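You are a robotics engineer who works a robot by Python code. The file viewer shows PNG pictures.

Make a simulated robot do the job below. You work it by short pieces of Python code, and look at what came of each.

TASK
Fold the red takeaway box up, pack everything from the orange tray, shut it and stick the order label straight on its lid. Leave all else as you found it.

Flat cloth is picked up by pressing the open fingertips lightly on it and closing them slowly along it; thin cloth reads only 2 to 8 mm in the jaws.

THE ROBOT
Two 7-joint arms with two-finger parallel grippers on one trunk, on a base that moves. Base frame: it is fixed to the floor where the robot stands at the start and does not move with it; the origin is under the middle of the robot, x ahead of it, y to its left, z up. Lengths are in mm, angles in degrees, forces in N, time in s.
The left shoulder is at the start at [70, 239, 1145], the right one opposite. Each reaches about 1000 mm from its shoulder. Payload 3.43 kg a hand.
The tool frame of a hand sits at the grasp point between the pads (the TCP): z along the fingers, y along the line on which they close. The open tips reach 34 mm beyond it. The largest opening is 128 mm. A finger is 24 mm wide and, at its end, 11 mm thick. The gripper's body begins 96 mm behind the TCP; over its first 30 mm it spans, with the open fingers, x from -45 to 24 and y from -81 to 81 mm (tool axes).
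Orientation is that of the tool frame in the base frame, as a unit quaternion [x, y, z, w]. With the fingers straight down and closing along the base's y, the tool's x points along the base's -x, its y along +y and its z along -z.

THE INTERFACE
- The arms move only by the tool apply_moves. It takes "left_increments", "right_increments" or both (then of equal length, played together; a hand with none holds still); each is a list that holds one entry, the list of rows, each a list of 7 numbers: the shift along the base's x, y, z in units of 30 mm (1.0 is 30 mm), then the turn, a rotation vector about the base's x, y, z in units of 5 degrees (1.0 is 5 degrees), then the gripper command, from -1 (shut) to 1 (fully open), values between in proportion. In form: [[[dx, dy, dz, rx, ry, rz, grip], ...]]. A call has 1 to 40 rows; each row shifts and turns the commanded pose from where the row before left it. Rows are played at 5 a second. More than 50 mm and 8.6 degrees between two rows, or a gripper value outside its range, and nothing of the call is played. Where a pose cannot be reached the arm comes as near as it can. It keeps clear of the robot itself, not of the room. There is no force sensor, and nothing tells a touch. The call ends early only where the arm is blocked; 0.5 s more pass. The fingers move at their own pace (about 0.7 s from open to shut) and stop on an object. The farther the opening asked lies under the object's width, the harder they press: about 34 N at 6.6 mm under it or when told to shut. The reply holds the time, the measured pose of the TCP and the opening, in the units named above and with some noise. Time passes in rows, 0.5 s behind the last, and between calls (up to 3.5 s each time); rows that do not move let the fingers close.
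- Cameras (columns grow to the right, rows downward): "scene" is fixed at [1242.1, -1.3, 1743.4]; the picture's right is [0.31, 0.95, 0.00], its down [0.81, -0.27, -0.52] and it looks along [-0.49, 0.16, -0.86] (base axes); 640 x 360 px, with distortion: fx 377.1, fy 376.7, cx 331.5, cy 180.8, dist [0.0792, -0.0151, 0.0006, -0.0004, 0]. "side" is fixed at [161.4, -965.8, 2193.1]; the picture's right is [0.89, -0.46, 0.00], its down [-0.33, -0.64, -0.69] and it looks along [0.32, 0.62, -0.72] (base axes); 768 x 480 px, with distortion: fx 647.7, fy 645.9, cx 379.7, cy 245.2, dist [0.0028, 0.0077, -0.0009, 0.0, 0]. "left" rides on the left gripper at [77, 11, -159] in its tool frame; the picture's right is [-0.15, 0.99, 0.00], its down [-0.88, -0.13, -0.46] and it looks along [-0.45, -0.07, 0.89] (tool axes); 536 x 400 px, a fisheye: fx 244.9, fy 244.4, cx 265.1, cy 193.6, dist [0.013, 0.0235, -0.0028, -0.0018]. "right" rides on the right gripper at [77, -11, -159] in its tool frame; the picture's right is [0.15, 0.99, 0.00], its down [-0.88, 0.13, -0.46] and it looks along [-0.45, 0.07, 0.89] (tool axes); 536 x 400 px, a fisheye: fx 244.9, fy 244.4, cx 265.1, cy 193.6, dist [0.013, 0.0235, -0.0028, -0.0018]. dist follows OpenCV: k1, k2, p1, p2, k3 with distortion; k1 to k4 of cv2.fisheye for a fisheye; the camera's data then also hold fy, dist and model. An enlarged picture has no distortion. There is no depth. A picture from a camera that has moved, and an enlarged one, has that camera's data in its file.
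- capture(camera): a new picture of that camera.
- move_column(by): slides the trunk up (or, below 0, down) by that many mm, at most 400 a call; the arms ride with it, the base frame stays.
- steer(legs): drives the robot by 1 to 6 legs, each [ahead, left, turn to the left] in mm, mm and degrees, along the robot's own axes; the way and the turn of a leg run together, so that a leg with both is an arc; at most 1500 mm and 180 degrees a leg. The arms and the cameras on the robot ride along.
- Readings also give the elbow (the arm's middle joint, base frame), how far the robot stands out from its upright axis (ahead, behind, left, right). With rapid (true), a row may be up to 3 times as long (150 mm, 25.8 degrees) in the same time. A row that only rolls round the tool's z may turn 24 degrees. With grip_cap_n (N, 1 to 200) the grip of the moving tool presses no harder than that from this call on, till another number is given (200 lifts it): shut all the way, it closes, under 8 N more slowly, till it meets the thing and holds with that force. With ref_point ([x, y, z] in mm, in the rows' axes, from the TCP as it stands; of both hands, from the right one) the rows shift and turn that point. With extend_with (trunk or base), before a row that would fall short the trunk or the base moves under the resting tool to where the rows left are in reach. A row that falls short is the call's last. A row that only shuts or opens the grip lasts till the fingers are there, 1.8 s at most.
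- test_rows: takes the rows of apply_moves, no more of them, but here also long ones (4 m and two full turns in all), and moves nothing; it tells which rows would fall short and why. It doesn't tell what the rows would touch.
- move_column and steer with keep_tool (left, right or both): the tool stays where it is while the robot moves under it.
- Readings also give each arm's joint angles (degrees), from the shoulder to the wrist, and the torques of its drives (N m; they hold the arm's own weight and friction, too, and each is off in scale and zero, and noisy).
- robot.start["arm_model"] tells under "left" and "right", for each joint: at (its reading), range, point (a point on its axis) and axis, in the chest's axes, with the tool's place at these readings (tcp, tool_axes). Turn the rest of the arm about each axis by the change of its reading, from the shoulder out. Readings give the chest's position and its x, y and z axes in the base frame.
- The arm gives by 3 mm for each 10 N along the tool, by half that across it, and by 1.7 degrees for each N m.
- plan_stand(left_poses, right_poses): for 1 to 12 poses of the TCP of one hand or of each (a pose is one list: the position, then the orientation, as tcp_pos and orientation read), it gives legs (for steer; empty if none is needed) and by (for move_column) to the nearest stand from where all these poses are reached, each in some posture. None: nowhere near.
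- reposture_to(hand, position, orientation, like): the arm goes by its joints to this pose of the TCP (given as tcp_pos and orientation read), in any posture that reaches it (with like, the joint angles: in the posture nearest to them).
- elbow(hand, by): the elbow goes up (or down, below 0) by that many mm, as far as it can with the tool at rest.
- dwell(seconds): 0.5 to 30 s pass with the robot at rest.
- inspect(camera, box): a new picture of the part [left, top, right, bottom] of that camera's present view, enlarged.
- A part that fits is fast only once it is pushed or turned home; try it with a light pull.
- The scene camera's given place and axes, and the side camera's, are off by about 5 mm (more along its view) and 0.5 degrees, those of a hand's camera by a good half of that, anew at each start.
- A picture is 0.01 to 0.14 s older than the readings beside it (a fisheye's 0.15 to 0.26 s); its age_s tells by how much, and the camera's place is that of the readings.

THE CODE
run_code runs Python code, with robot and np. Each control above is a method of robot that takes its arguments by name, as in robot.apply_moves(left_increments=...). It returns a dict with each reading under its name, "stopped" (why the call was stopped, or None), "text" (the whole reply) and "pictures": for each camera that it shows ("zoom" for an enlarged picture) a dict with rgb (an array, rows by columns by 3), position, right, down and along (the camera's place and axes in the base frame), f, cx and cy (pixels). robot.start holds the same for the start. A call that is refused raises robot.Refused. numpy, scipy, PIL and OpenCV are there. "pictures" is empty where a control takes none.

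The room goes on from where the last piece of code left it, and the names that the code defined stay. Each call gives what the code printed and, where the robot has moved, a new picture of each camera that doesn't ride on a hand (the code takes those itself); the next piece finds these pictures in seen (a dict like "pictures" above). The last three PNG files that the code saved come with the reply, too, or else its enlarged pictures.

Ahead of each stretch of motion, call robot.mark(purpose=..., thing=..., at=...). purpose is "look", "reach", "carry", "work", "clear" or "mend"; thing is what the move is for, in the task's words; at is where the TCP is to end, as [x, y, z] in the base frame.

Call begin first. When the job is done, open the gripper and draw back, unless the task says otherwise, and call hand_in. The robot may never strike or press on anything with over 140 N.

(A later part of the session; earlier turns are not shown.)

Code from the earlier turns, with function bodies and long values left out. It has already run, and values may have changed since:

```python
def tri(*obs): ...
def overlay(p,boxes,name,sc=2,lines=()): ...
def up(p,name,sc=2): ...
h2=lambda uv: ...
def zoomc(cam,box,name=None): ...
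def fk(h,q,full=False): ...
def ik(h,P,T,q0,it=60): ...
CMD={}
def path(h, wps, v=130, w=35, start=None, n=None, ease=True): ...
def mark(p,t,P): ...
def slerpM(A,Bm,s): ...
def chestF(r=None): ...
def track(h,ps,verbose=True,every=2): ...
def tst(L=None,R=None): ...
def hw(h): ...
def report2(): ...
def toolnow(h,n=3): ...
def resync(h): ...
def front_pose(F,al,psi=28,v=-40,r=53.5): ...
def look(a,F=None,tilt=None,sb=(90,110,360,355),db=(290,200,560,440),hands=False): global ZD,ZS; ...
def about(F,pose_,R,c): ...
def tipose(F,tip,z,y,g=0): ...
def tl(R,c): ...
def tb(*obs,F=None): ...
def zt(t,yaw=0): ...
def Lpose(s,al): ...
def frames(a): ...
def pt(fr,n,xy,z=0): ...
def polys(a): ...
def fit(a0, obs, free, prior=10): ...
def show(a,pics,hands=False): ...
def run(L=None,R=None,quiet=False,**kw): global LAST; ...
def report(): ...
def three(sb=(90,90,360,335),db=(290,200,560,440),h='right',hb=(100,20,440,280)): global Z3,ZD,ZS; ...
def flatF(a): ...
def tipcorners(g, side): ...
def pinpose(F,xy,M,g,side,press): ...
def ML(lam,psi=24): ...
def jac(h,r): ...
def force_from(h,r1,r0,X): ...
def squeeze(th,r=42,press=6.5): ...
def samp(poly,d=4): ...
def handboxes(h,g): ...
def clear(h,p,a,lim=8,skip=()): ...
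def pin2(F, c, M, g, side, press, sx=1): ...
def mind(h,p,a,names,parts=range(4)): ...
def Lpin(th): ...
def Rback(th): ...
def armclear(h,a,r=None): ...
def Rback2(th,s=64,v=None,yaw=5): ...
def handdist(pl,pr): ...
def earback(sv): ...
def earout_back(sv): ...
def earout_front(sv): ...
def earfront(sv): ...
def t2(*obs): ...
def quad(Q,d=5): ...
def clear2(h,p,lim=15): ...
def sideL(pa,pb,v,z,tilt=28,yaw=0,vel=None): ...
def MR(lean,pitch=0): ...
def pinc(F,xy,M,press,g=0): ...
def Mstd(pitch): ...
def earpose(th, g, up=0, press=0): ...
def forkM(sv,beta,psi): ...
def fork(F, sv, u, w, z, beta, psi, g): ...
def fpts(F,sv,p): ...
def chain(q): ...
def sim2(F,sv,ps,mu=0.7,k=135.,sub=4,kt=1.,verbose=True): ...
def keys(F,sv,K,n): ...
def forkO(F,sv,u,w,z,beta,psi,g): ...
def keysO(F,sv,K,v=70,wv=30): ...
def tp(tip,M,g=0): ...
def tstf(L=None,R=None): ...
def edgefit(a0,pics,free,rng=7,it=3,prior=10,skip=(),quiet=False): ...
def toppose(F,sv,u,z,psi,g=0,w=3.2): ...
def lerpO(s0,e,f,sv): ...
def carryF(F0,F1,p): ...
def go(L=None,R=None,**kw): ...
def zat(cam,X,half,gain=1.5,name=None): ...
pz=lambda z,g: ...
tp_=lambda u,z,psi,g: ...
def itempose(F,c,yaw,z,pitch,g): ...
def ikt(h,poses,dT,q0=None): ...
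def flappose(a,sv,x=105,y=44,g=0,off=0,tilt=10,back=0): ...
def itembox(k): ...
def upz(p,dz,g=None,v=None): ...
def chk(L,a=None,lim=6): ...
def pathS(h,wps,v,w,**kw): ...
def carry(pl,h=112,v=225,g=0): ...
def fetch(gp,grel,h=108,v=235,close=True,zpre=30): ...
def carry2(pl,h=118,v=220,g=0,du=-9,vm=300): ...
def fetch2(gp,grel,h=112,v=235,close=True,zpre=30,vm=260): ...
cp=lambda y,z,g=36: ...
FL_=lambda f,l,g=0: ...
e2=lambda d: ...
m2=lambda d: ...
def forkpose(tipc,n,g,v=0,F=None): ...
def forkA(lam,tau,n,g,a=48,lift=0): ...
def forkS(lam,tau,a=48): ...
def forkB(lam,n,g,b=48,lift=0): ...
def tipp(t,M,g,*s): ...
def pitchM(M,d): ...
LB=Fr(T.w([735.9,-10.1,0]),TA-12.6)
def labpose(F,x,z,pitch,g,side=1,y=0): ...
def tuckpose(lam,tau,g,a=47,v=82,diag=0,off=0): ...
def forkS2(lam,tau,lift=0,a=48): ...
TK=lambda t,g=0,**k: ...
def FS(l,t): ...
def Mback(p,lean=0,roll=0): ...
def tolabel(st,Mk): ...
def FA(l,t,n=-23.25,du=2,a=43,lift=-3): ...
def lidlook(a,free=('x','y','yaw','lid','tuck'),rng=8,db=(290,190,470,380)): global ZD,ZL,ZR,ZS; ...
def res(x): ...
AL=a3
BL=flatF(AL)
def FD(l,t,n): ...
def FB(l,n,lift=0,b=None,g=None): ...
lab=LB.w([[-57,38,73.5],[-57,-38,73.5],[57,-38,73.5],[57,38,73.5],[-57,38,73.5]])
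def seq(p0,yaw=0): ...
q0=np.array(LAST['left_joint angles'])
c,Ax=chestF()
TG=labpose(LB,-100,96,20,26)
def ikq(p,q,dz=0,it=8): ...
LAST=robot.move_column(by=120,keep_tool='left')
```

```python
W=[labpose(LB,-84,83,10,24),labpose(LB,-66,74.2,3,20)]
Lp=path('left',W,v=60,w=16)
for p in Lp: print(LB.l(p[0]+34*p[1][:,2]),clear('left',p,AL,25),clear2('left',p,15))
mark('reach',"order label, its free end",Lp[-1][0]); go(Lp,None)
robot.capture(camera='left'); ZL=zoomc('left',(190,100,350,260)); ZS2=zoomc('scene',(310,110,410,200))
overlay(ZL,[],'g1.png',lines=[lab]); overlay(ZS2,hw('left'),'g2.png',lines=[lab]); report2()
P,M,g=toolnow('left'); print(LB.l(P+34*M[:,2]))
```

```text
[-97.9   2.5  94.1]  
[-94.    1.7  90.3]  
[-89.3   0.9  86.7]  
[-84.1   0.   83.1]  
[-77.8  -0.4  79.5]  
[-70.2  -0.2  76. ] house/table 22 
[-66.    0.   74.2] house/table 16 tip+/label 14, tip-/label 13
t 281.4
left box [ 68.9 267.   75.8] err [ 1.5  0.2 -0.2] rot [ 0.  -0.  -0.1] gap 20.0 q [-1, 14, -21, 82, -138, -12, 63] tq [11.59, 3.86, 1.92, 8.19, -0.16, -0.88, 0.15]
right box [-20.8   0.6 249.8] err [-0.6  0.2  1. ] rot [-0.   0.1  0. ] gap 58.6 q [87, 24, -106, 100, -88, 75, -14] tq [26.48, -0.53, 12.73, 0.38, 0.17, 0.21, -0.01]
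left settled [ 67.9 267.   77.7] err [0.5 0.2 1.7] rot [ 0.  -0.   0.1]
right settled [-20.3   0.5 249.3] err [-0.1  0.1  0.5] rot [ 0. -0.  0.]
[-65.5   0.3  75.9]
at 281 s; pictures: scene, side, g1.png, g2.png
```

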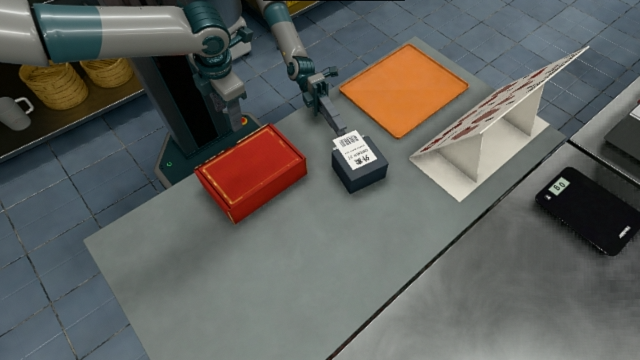

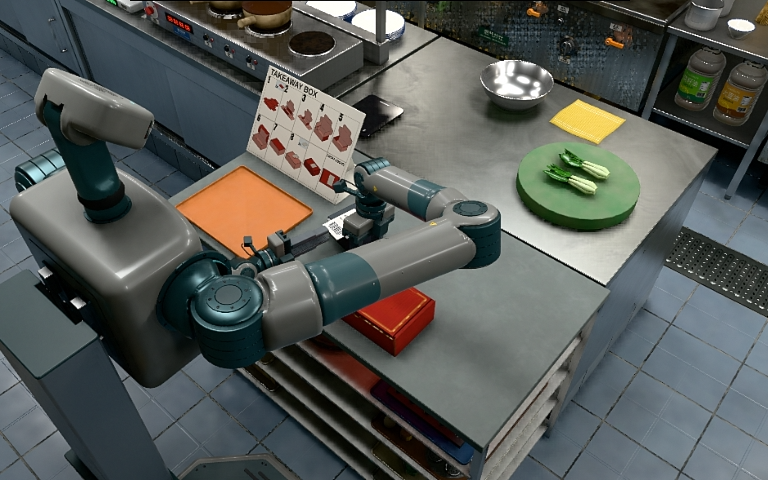

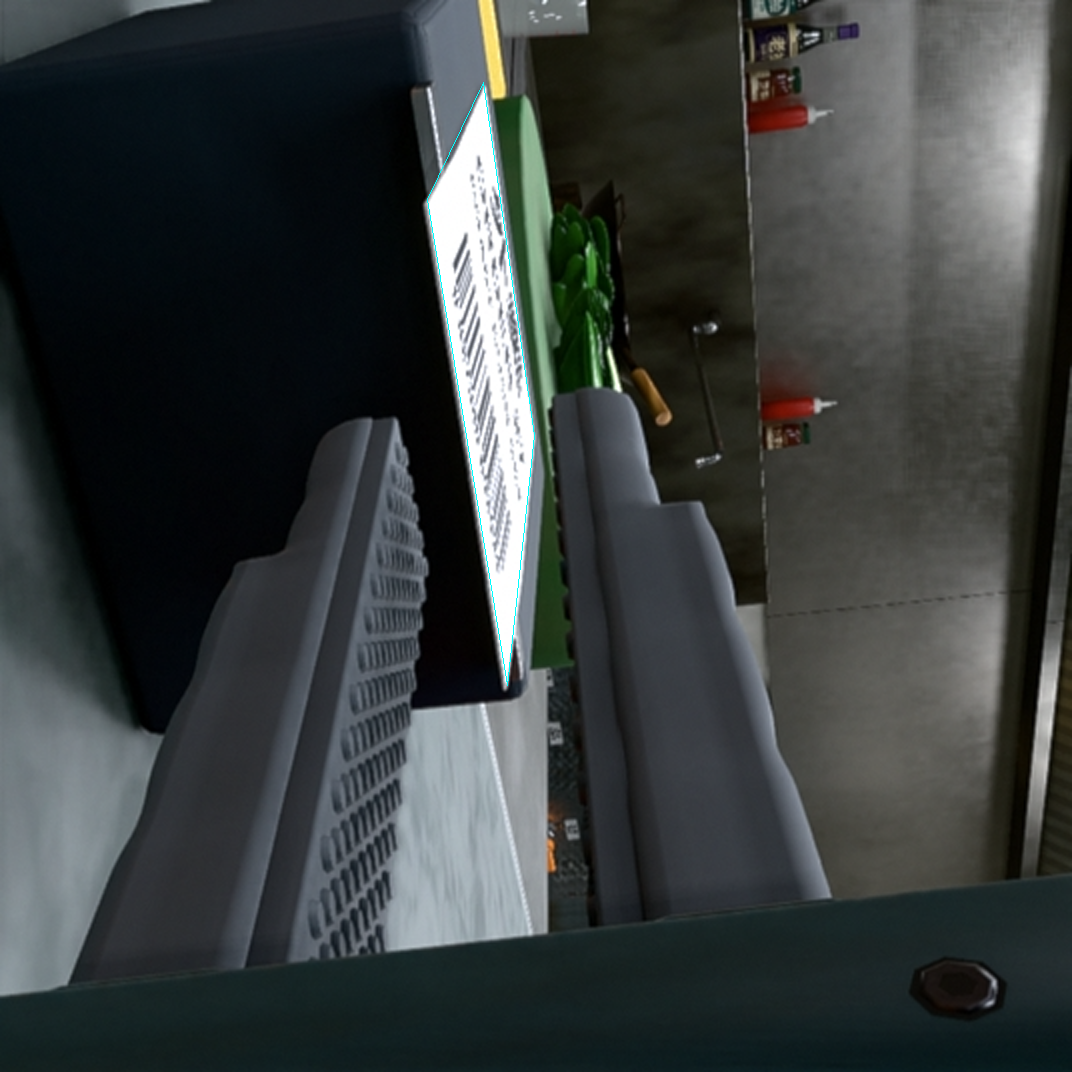

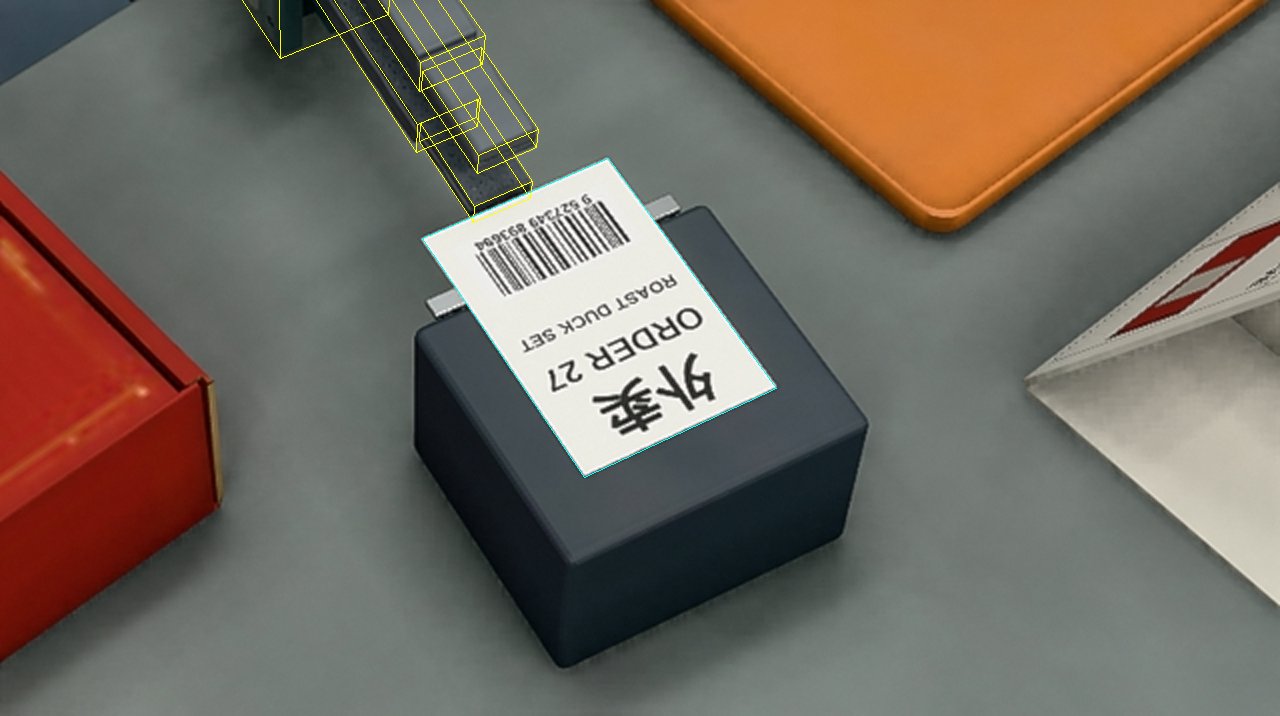

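```python
G=labpose(LB,-40,72.5,2,0)
L1=path('left',[labpose(LB,-40,72.5,2,12)],v=45,w=16)+[G]*3
mark('reach',"order label, its free end",G[0]); go(L1,None)
robot.capture(camera='left'); ZL0=zoomc('left',(190,100,350,260)); up(ZL0,'g1.png')
W=[labpose(LB,-39.7,80,6,0),labpose(LB,-38.5,89,11,0)]
L2=path('left',W,v=25,w=12)
mark('work',"order label, peeled off the dispenser",L2[-1][0]); go(L2,None)
robot.capture(camera='left'); ZL=zoomc('left',(190,100,350,260)); ZS2=zoomc('scene',(310,110,410,200))
overlay(ZL,[],'g2.png',lines=[lab]); overlay(ZS2,[],'g3.png',lines=[lab]); report2()
```

```text
t 283.5
left box [ 92.8 261.5  74.2] err [0.  0.2 0.5] rot [-0.3 -0.1 -0. ] gap 0.0 q [4, 14, -24, 77, -138, -15, 64] tq [12.64, 4.66, 1.87, 6.71, 0.0, -0.69, 0.15]
right box [-20.7   0.5 249.9] err [-0.6  0.   1.1] rot [-0.   0.1  0. ] gap 58.6 q [87, 24, -106, 100, -88, 75, -14] tq [26.44, -0.94, 12.29, 0.35, 0.16, 0.22, 0.02]
t 285.1
left box [ 95.3 260.3  96. ] err [ 0.5 -0.6  0.5] rot [ 0.1 -0.3 -0.3] gap 0.0 q [0, 6, -8, 88, -141, 9, 56] tq [11.53, 1.06, 0.63, 8.93, 0.07, -0.89, 0.03]
right box [-20.6   0.5 249.8] err [-0.4  0.1  1. ] rot [-0.   0.1  0. ] gap 58.6 q [87, 24, -106, 100, -88, 75, -14] tq [26.83, -0.47, 12.64, 0.9, 0.06, 0.22, 0.07]
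left settled [ 94.4 261.2  96.5] err [-0.5  0.3  1. ] rot [-0.1 -0.1 -0.3]
right settled [-20.    0.3 249.3] err [ 0.1 -0.1  0.5] rot [0. 0. 0.]
at 285 s; pictures: scene, side, g1.png, g2.png, g3.png
```

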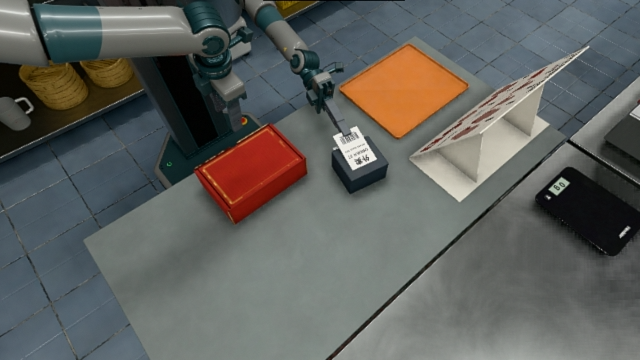

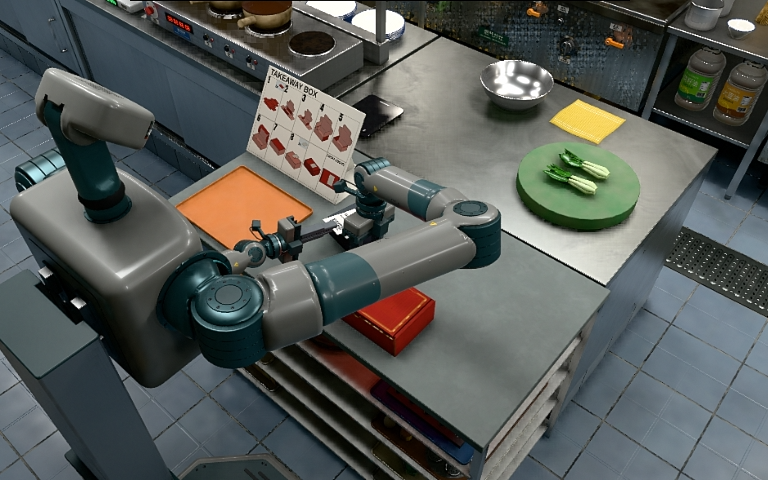

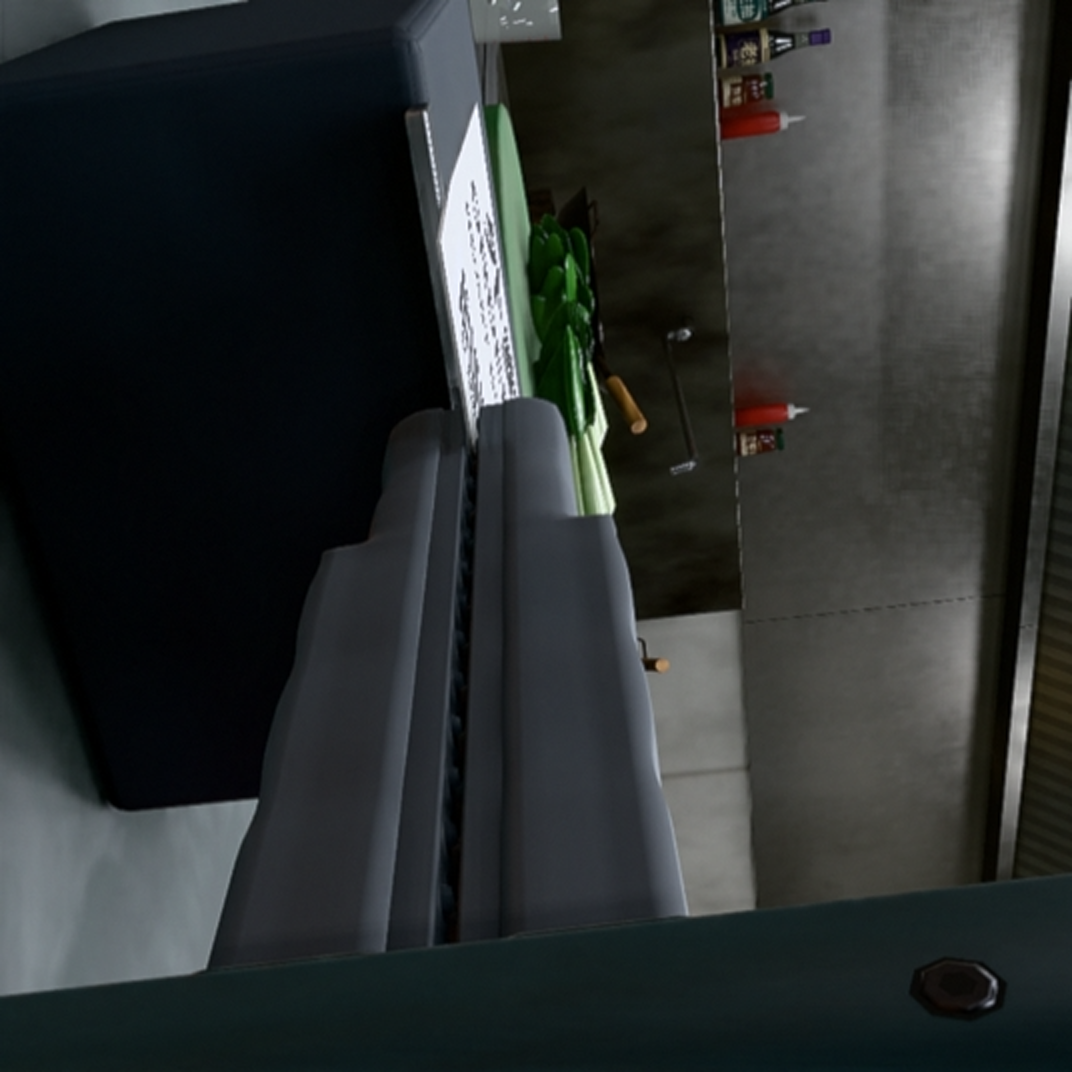

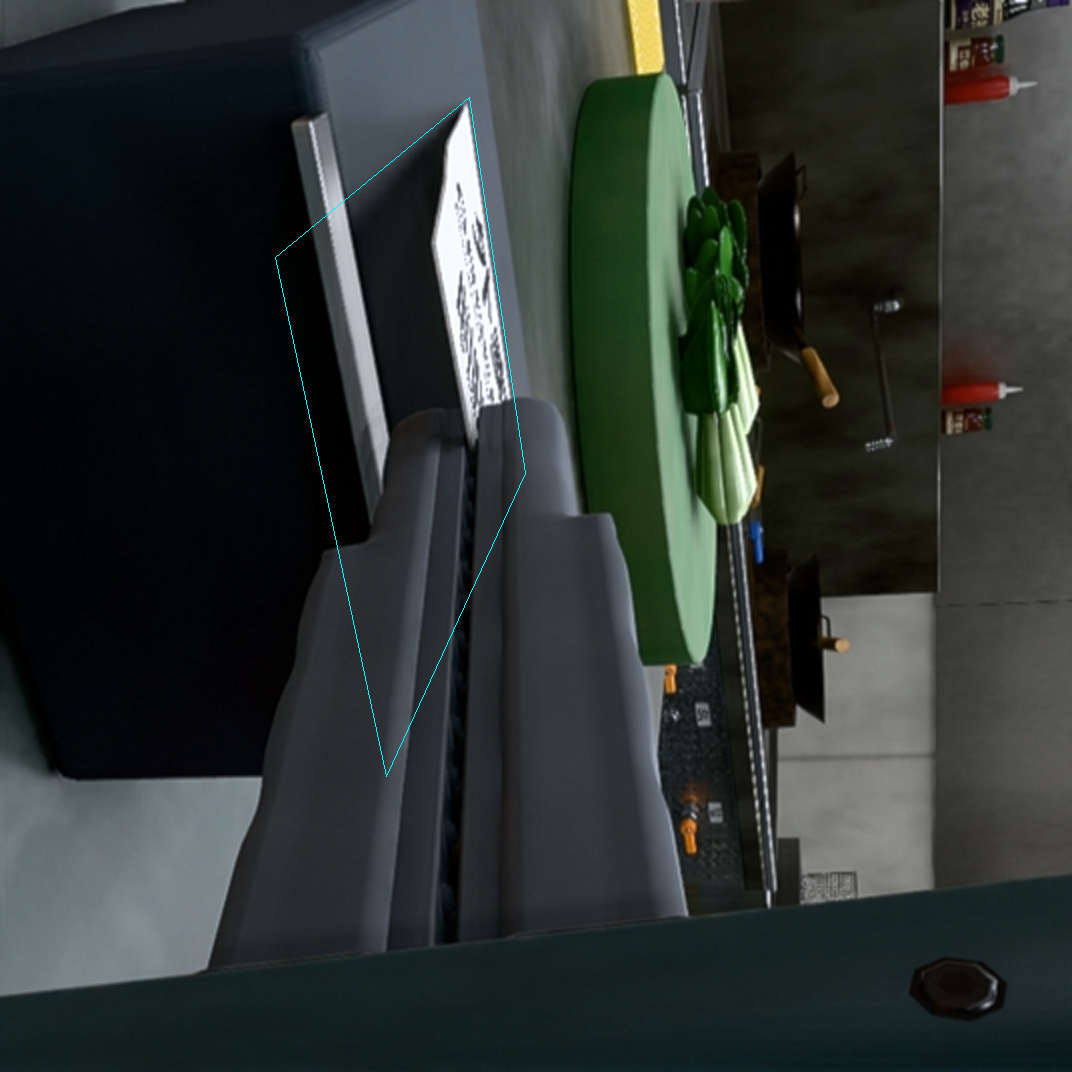

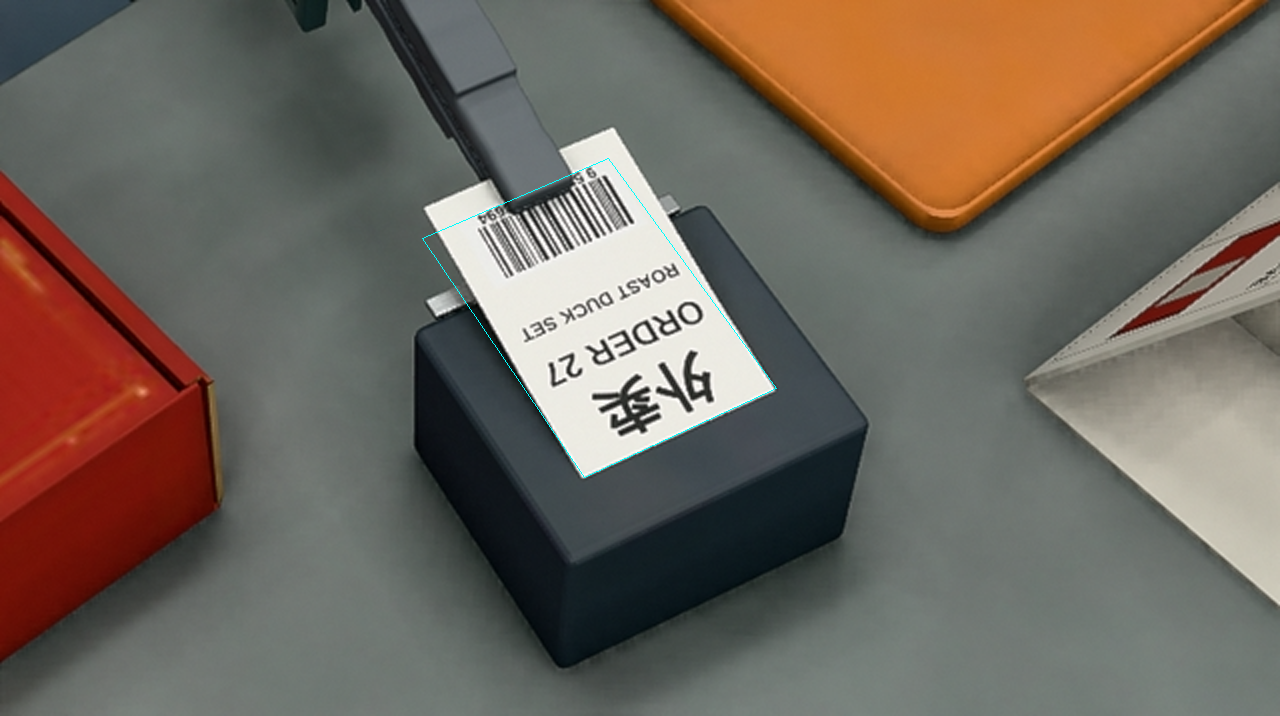

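```python
UP=labpose(LB,-42,128,6,0)
W=[UP,labpose(BL,-10,140,6,0,y=130),labpose(BL,-39,130,10,0),labpose(BL,-39,105,12,0),labpose(BL,-39,93,14,0),labpose(BL,-95,106,14,20)]
ps=path('left',W,v=120,w=30); print(len(ps),tstf(ps,None)[:260]); track('left',ps,every=2)
```

```text
20 left hand would fall short: row 7, 8, 9, 10, 11, 12, 13, 14, 15 (row 7: the arm would meet the robot's body; short by 27.0 mm and 2.0 degrees; another posture of the arm reaches the last pose; with extend_with the robot looks for a place from which the rows ar
0 [  -1.    4.   -6.   89. -136.   10.   49.] elbow [  94.7  267.8 -426.9] wrist [ 428.7  234.7 -468.3] 0 27
2 [  -3.    1.   -3.   93. -128.   10.   39.] elbow [  80.3  246.  -428.6] wrist [ 416.6  226.9 -457.4] 0 24
4 [  -7.   -8.    2.   98. -130.   12.   31.] elbow [  48.8  176.7 -424.1] wrist [ 385.6  187.9 -452.6] 0 15
6 [ -12.  -17.    1.  101. -130.   10.   23.] elbow [  11.1  115.9 -407.4] wrist [ 346.2  132.1 -449.9] 0 6
8 [ -17.  -22.   -3.  101. -126.    3.   13.] elbow [ -19.2   77.5 -388.4] wrist [ 313.5   72.4 -448.9] 0 1
10 [ -20.  -23.   -9.  100. -116.   -4.    1.] elbow [ -33.8   66.8 -380.3] wrist [ 294.8   28.5 -450.1] 13 0
12 [ -18.  -20.  -22.   96. -101.  -18.  -12.] elbow [ -27.7   80.4 -387.6] wrist [ 284.7  -37.3 -441.6] 0 3
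14 [-13. -14. -35.  92. -92. -34. -14.] elbow [   3.3  119.  -407.2] wrist [ 279.6  -73.3 -440.2] 0 9
16 [ -8.  -9. -41.  88. -83. -42. -14.] elbow [  34.   149.6 -418.4] wrist [ 283.6  -75.  -458.8] 0 14
18 [ -9.  -5. -48.  93. -81. -49. -13.] elbow [  23.4  177.5 -422.4] wrist [ 246.7  -74.7 -452.2] 0 18
at 285 s; pictures: scene, side
```

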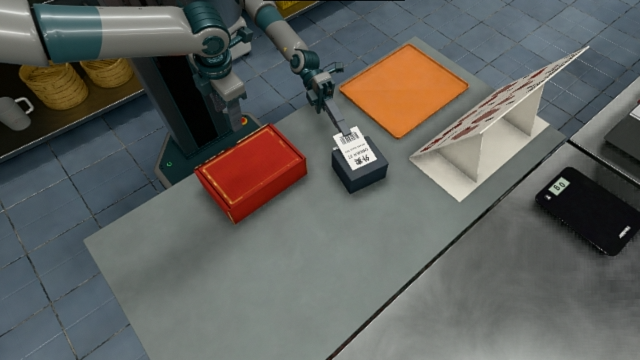

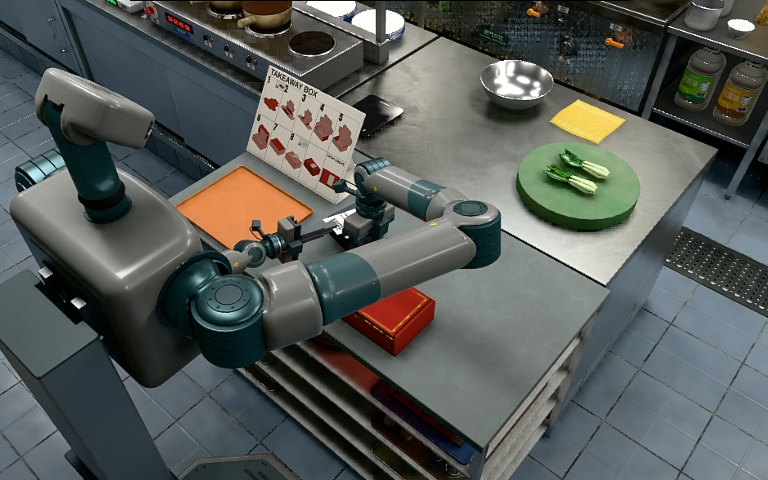

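```python
for p0,z0 in((2,125),(0,125),(-3,125),(-6,128),(0,115)):
    UP=labpose(LB,-42,z0,p0,0)
    W=[UP,labpose(BL,-10,z0+8,p0,0,y=130),labpose(BL,-39,128,p0+4,0),labpose(BL,-39,105,12,0),labpose(BL,-39,93,14,0),labpose(BL,-95,106,14,20)]
    ps=path('left',W,v=120,w=30); print(p0,z0,len(ps),tstf(ps,None)[:200])
```

```text
2 125 20 left hand would fall short: row 9 (row 9: the arm would meet the robot's body; short by 27.0 mm and 2.0 degrees; another posture of the arm reaches the last pose; with extend_with the robot looks for 
0 125 20 left hand would fall short: row 12 (row 12: the arm would meet the robot's body; short by 31.0 mm and 1.0 degrees; another posture of the arm reaches the last pose; with extend_with the robot looks fo
-3 125 21 left hand would fall short: row 13 (row 13: the arm would meet the robot's body; short by 19.0 mm and 0.0 degrees; another posture of the arm reaches the last pose; with extend_with the robot looks fo
-6 128 22 left hand would fall short: row 14 (row 14: the arm would meet the robot's body; short by 10.0 mm and 0.0 degrees; another posture of the arm reaches the last pose; with extend_with the robot looks fo
0 115 20 left hand would fall short: row 12 (row 12: the arm would meet the robot's body; short by 31.0 mm and 1.0 degrees; another posture of the arm reaches the last pose; with extend_with the robot looks fo
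at 285 s; pictures: scene, side
```

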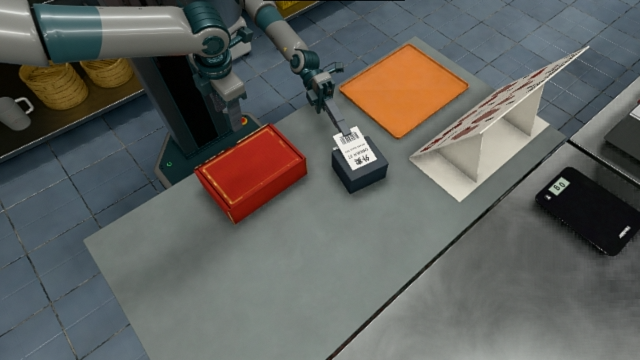

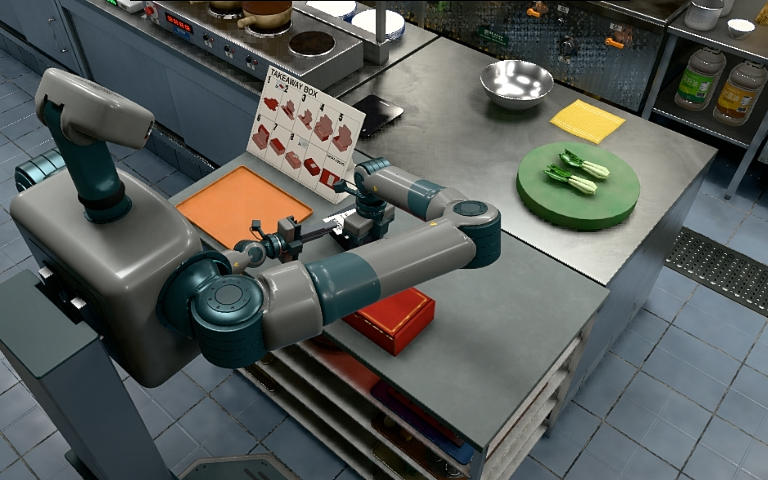

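```python
UP=labpose(LB,-42,128,-1,0)
Lp=path('left',[labpose(LB,-40,108,6,0),UP],v=60,w=16)
mark('carry',"order label",UP[0]); go(Lp,None)
robot.capture(camera='left'); ZL=zoomc('left',(160,70,380,290)); ZS2=zoomc('scene',(300,95,410,200)); ZR=zoomc('right',(250,0,536,220))
up(ZL,'g1.png'); up(ZS2,'g2.png'); up(ZR,'g3.png'); print(LAST['left_elbow'])
```

```text
t 286.5
left box [ 89.9 261.  127.6] err [-0.9 -0.8  0.2] rot [-0.3 -0.  -0.1] gap 0.0 q [1, 14, -19, 86, -135, -10, 58] tq [12.39, 3.8, 1.77, 8.14, -0.02, -1.01, 0.14]
right box [-20.5   0.9 249.8] err [-0.4  0.5  1. ] rot [-0.   0.1  0. ] gap 58.6 q [87, 24, -106, 100, -88, 75, -14] tq [26.96, -0.53, 12.66, 0.89, 0.13, 0.27, 0.09]
[48.6, 179.7, 1021.7]
at 287 s; pictures: scene, side, g1.png, g2.png, g3.png
```

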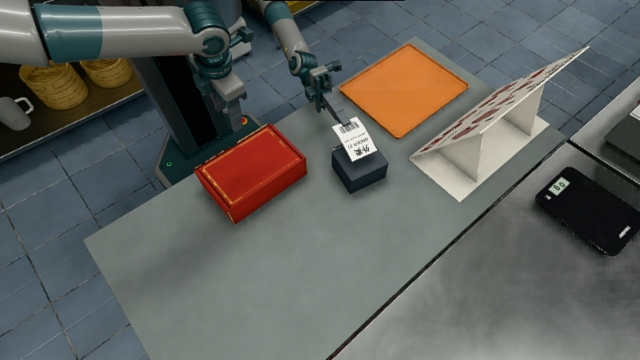

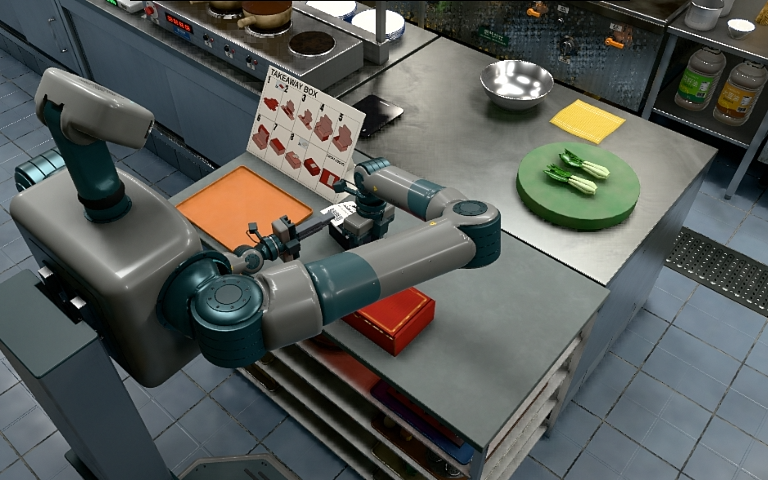

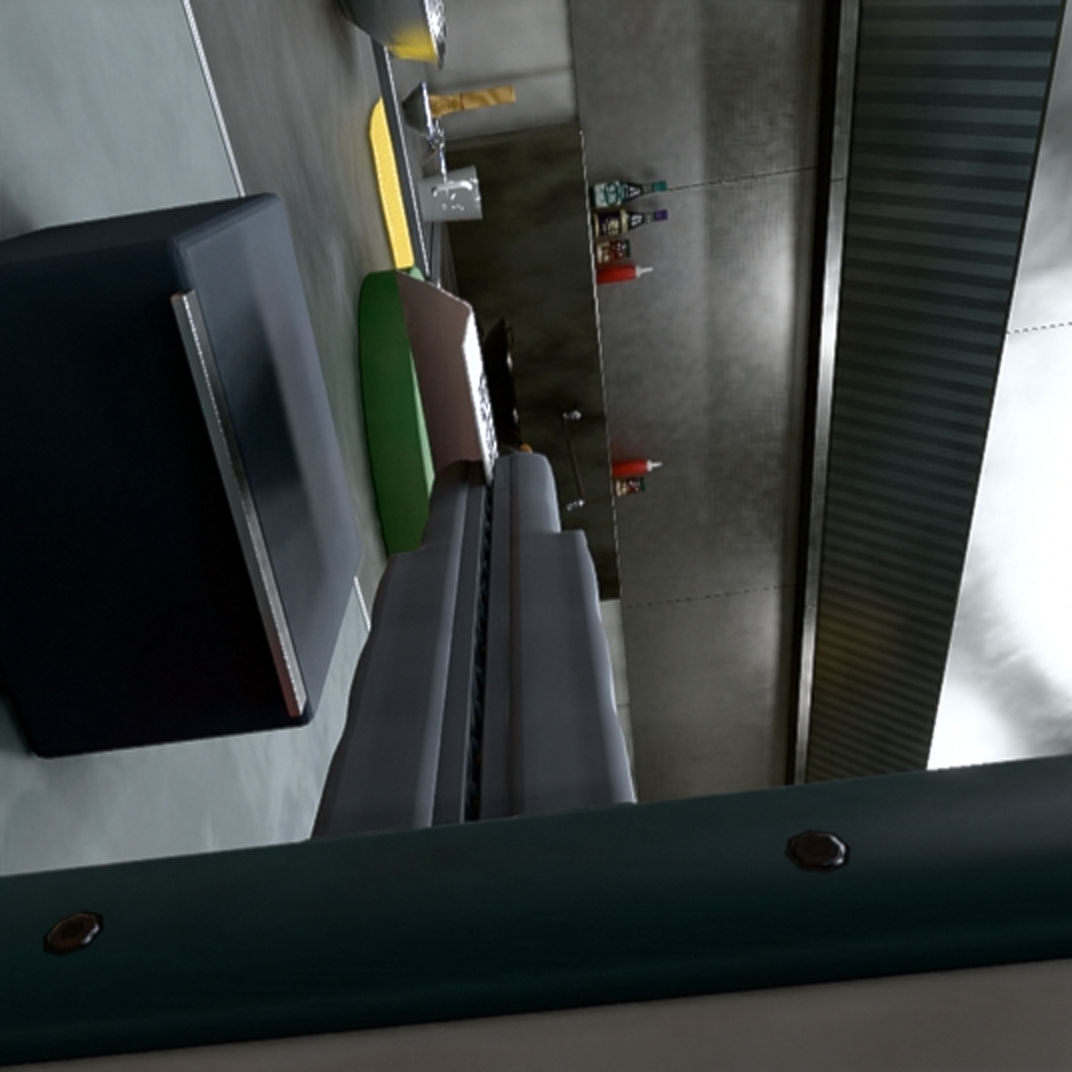

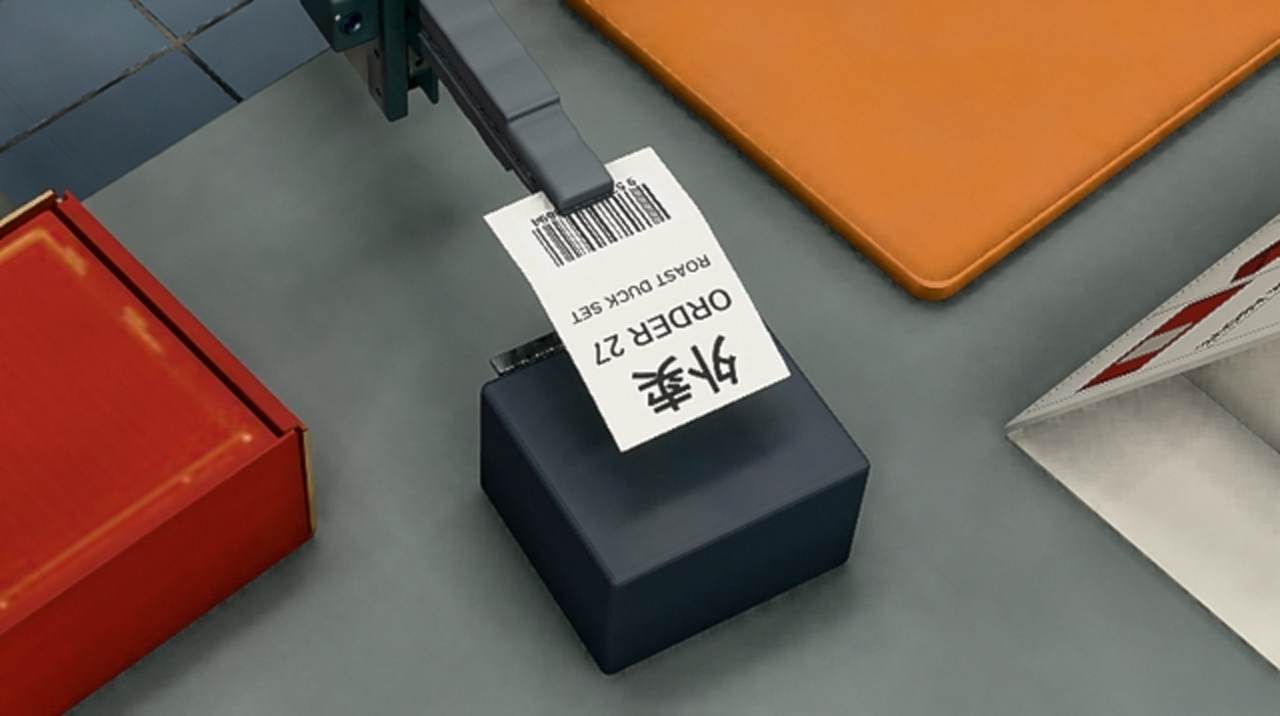

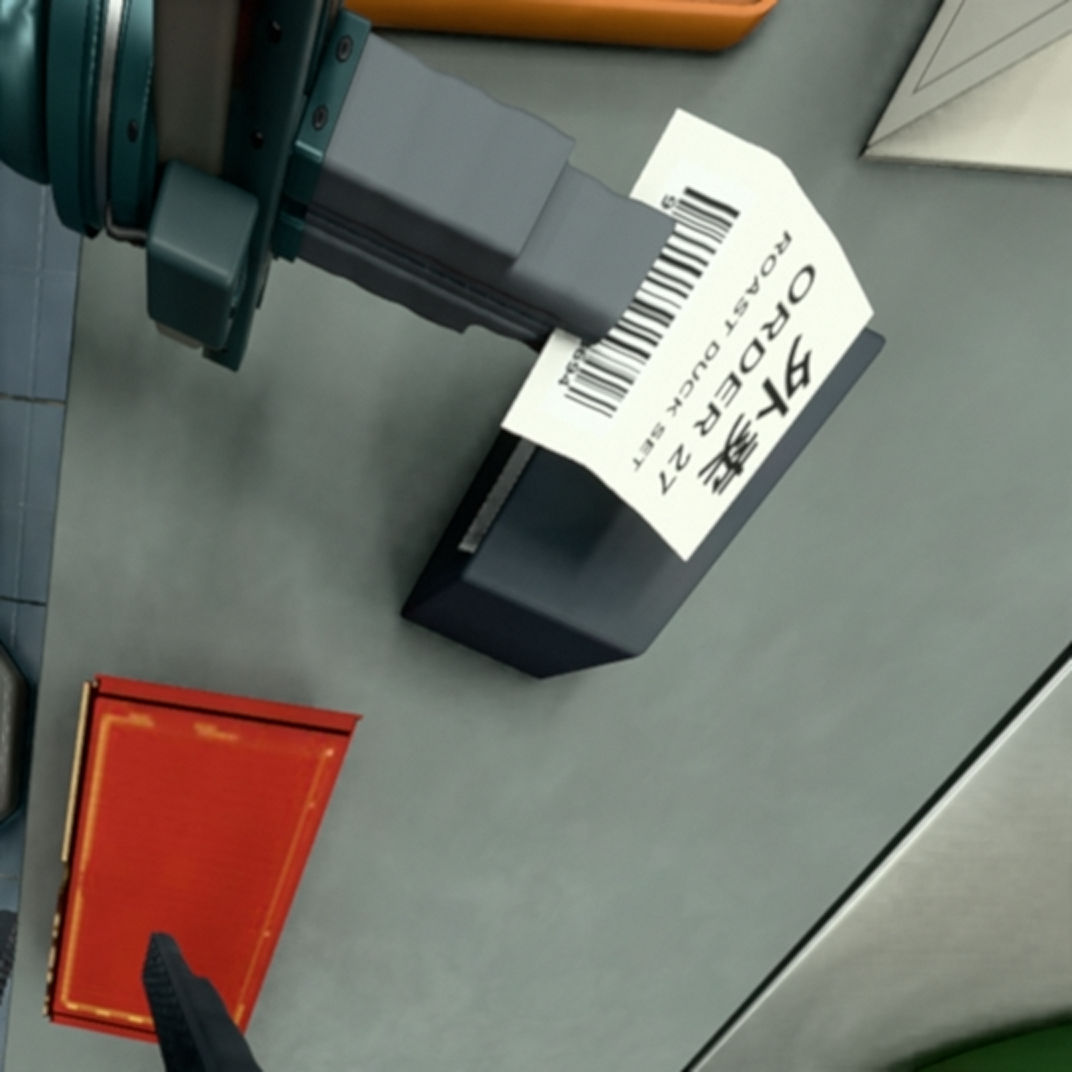

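```python
P,M,g=toolnow('left'); tip=P+34*M[:,2]
for nm,a_,b_ in[('NL',(651,147),(678,108)),('NR',(483,216),(502,428)),('ML',(701,213),(781,158)),('MR',(528,284),(585,464)),('FL',(791,375),(874,313)),('FR',(621,452),(686,560))]:
    X,e=tri((ZS2,h2(a_)),(ZR,h2(b_))); print(nm,np.round(LB.l(X),1),'tool(z,x,y)',np.round(((X-tip)@M)[[2,0,1]],1),np.round(e,1))
ZS=zoomc('scene',(180,110,320,230)); ZR2=zoomc('right',(130,40,380,260)); ZD=zoomc('side',(330,270,450,365))
a4=edgefit(AL,[ZS,ZR2,ZD],['x','y','yaw','B','F'],rng=4,skip=('FR','iR','sR','FL','iL'))
show(a4,[ZS,ZR2,ZD])
```

```text
NL [-59.4  37.4 127.8] tool(z,x,y) [-16.6  38.3  -1.4] [0.5 0.5]
NR [-58.9 -39.7 129.4] tool(z,x,y) [-16.1 -38.8   0.1] [0.6 0.6]
ML [-21.   37.9 127.6] tool(z,x,y) [21.8 38.7 -2.2] [0.3 0.3]
MR [-21.9 -39.3 128.8] tool(z,x,y) [ 20.9 -38.4  -1.2] [0.2 0.2]
FL [ 50.6  37.5 106.2] tool(z,x,y) [ 93.1  38.4 -24.8] [0.5 0.5]
FR [ 50.6 -38.6 106.4] tool(z,x,y) [ 93.1 -37.7 -24.6] [0.1 0.1]
{'x': 593.7, 'y': -255.9, 'yaw': -0.1, 'B': 90.0, 'F': 84.4} n 492 median miss 0.92
at 287 s; pictures: g1.png, g2.png, g3.png
```

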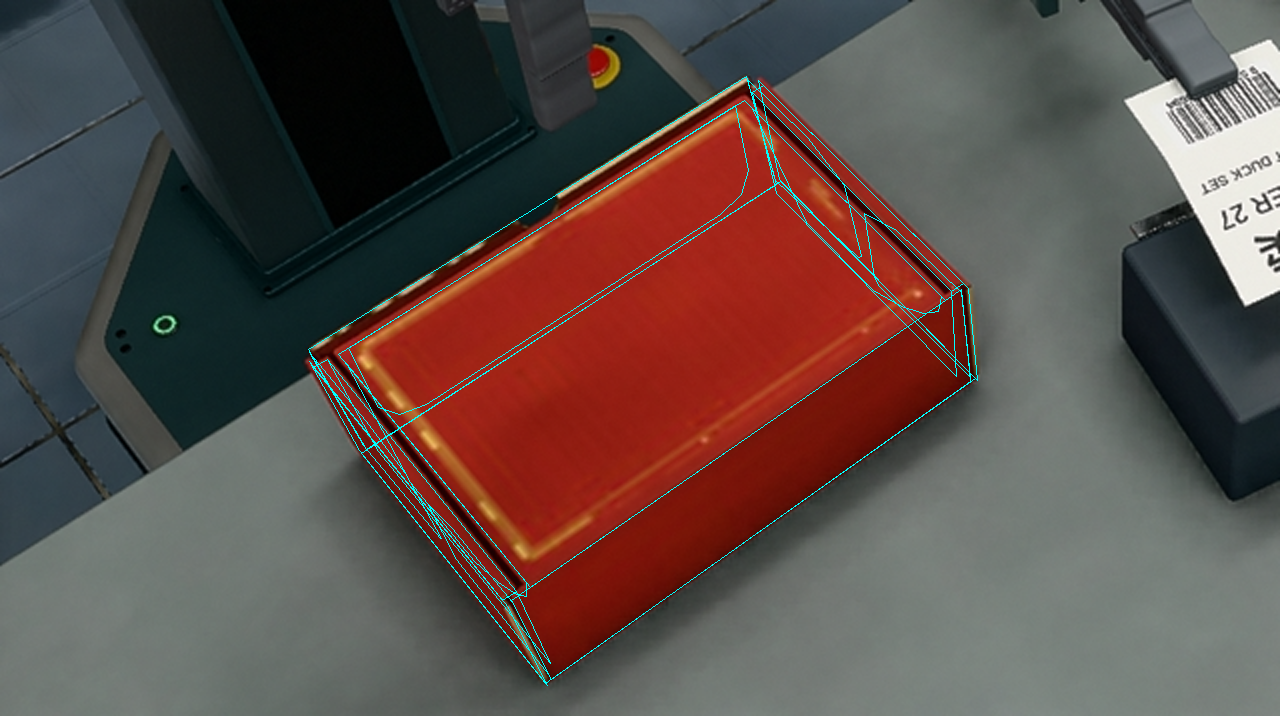

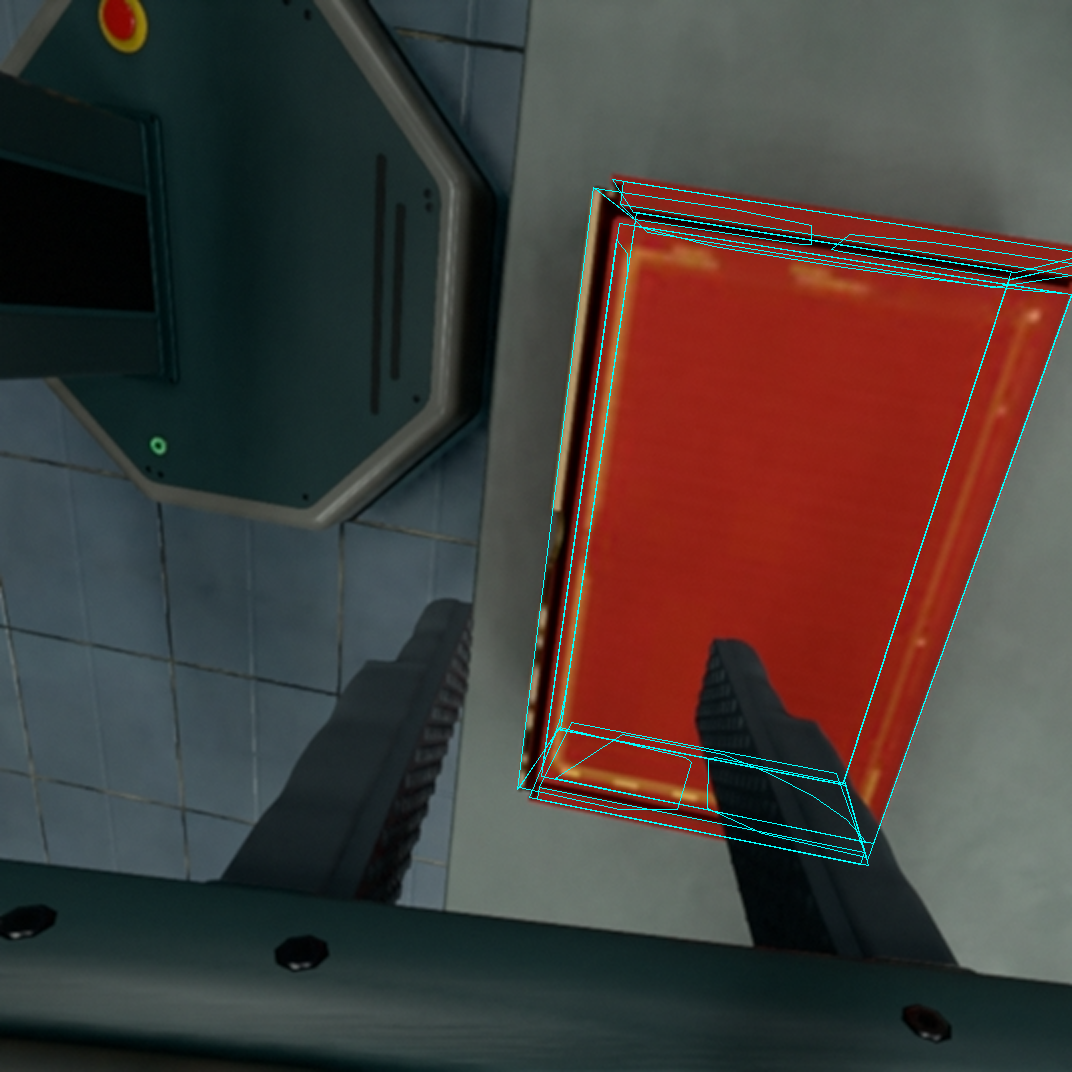

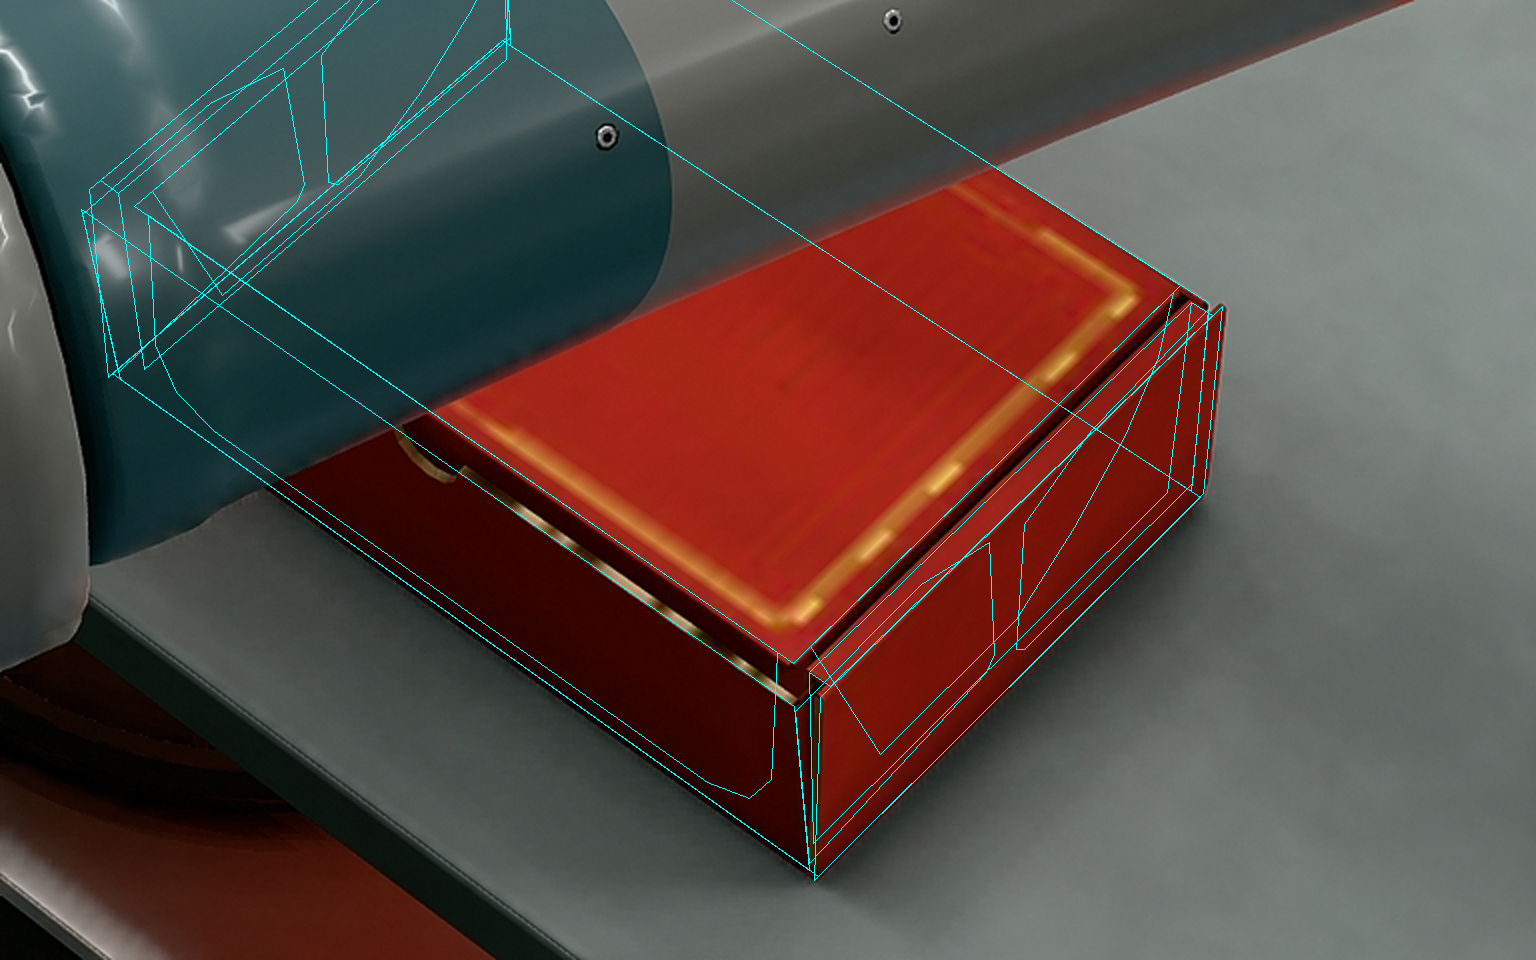

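```python
AL=dict(AL,x=594.0,y=-255.2,yaw=-0.2,F=84.8); BL=flatF(AL); vv=BL.R[:,1]; uu=BL.R[:,0]
HOV=labpose(BL,-32.5,79.3+43,5,0)
def presspose(u,z,g=0,n=0,v=0): return forkpose(np.array([u,z]),n,g,v)
RW=presspose(75,150,0,4)
for v_,mid in((120,130),(90,130),(70,130),(90,150)):
    W=[labpose(BL,10,134,-1,0,y=mid+40),labpose(BL,-22,131,2,0,y=55),HOV]
    ps=path('left',W,v=v_,w=30); print(v_,len(ps),tstf(ps,None)[:200])
W2=W+[labpose(BL,-37.7,92.3,14,0),labpose(BL,-80,100,14,10)]
print(tstf(path('left',W2,v=90),None)[:200])
print(tstf(None,path('right',[RW,presspose(40,78)],v=90))[:200])
```

```text
120 14 every row is in reach
90 18 every row is in reach
70 23 every row is in reach
90 19 every row is in reach
every row is in reach
every row is in reach
at 287 s; pictures: scene, side
```

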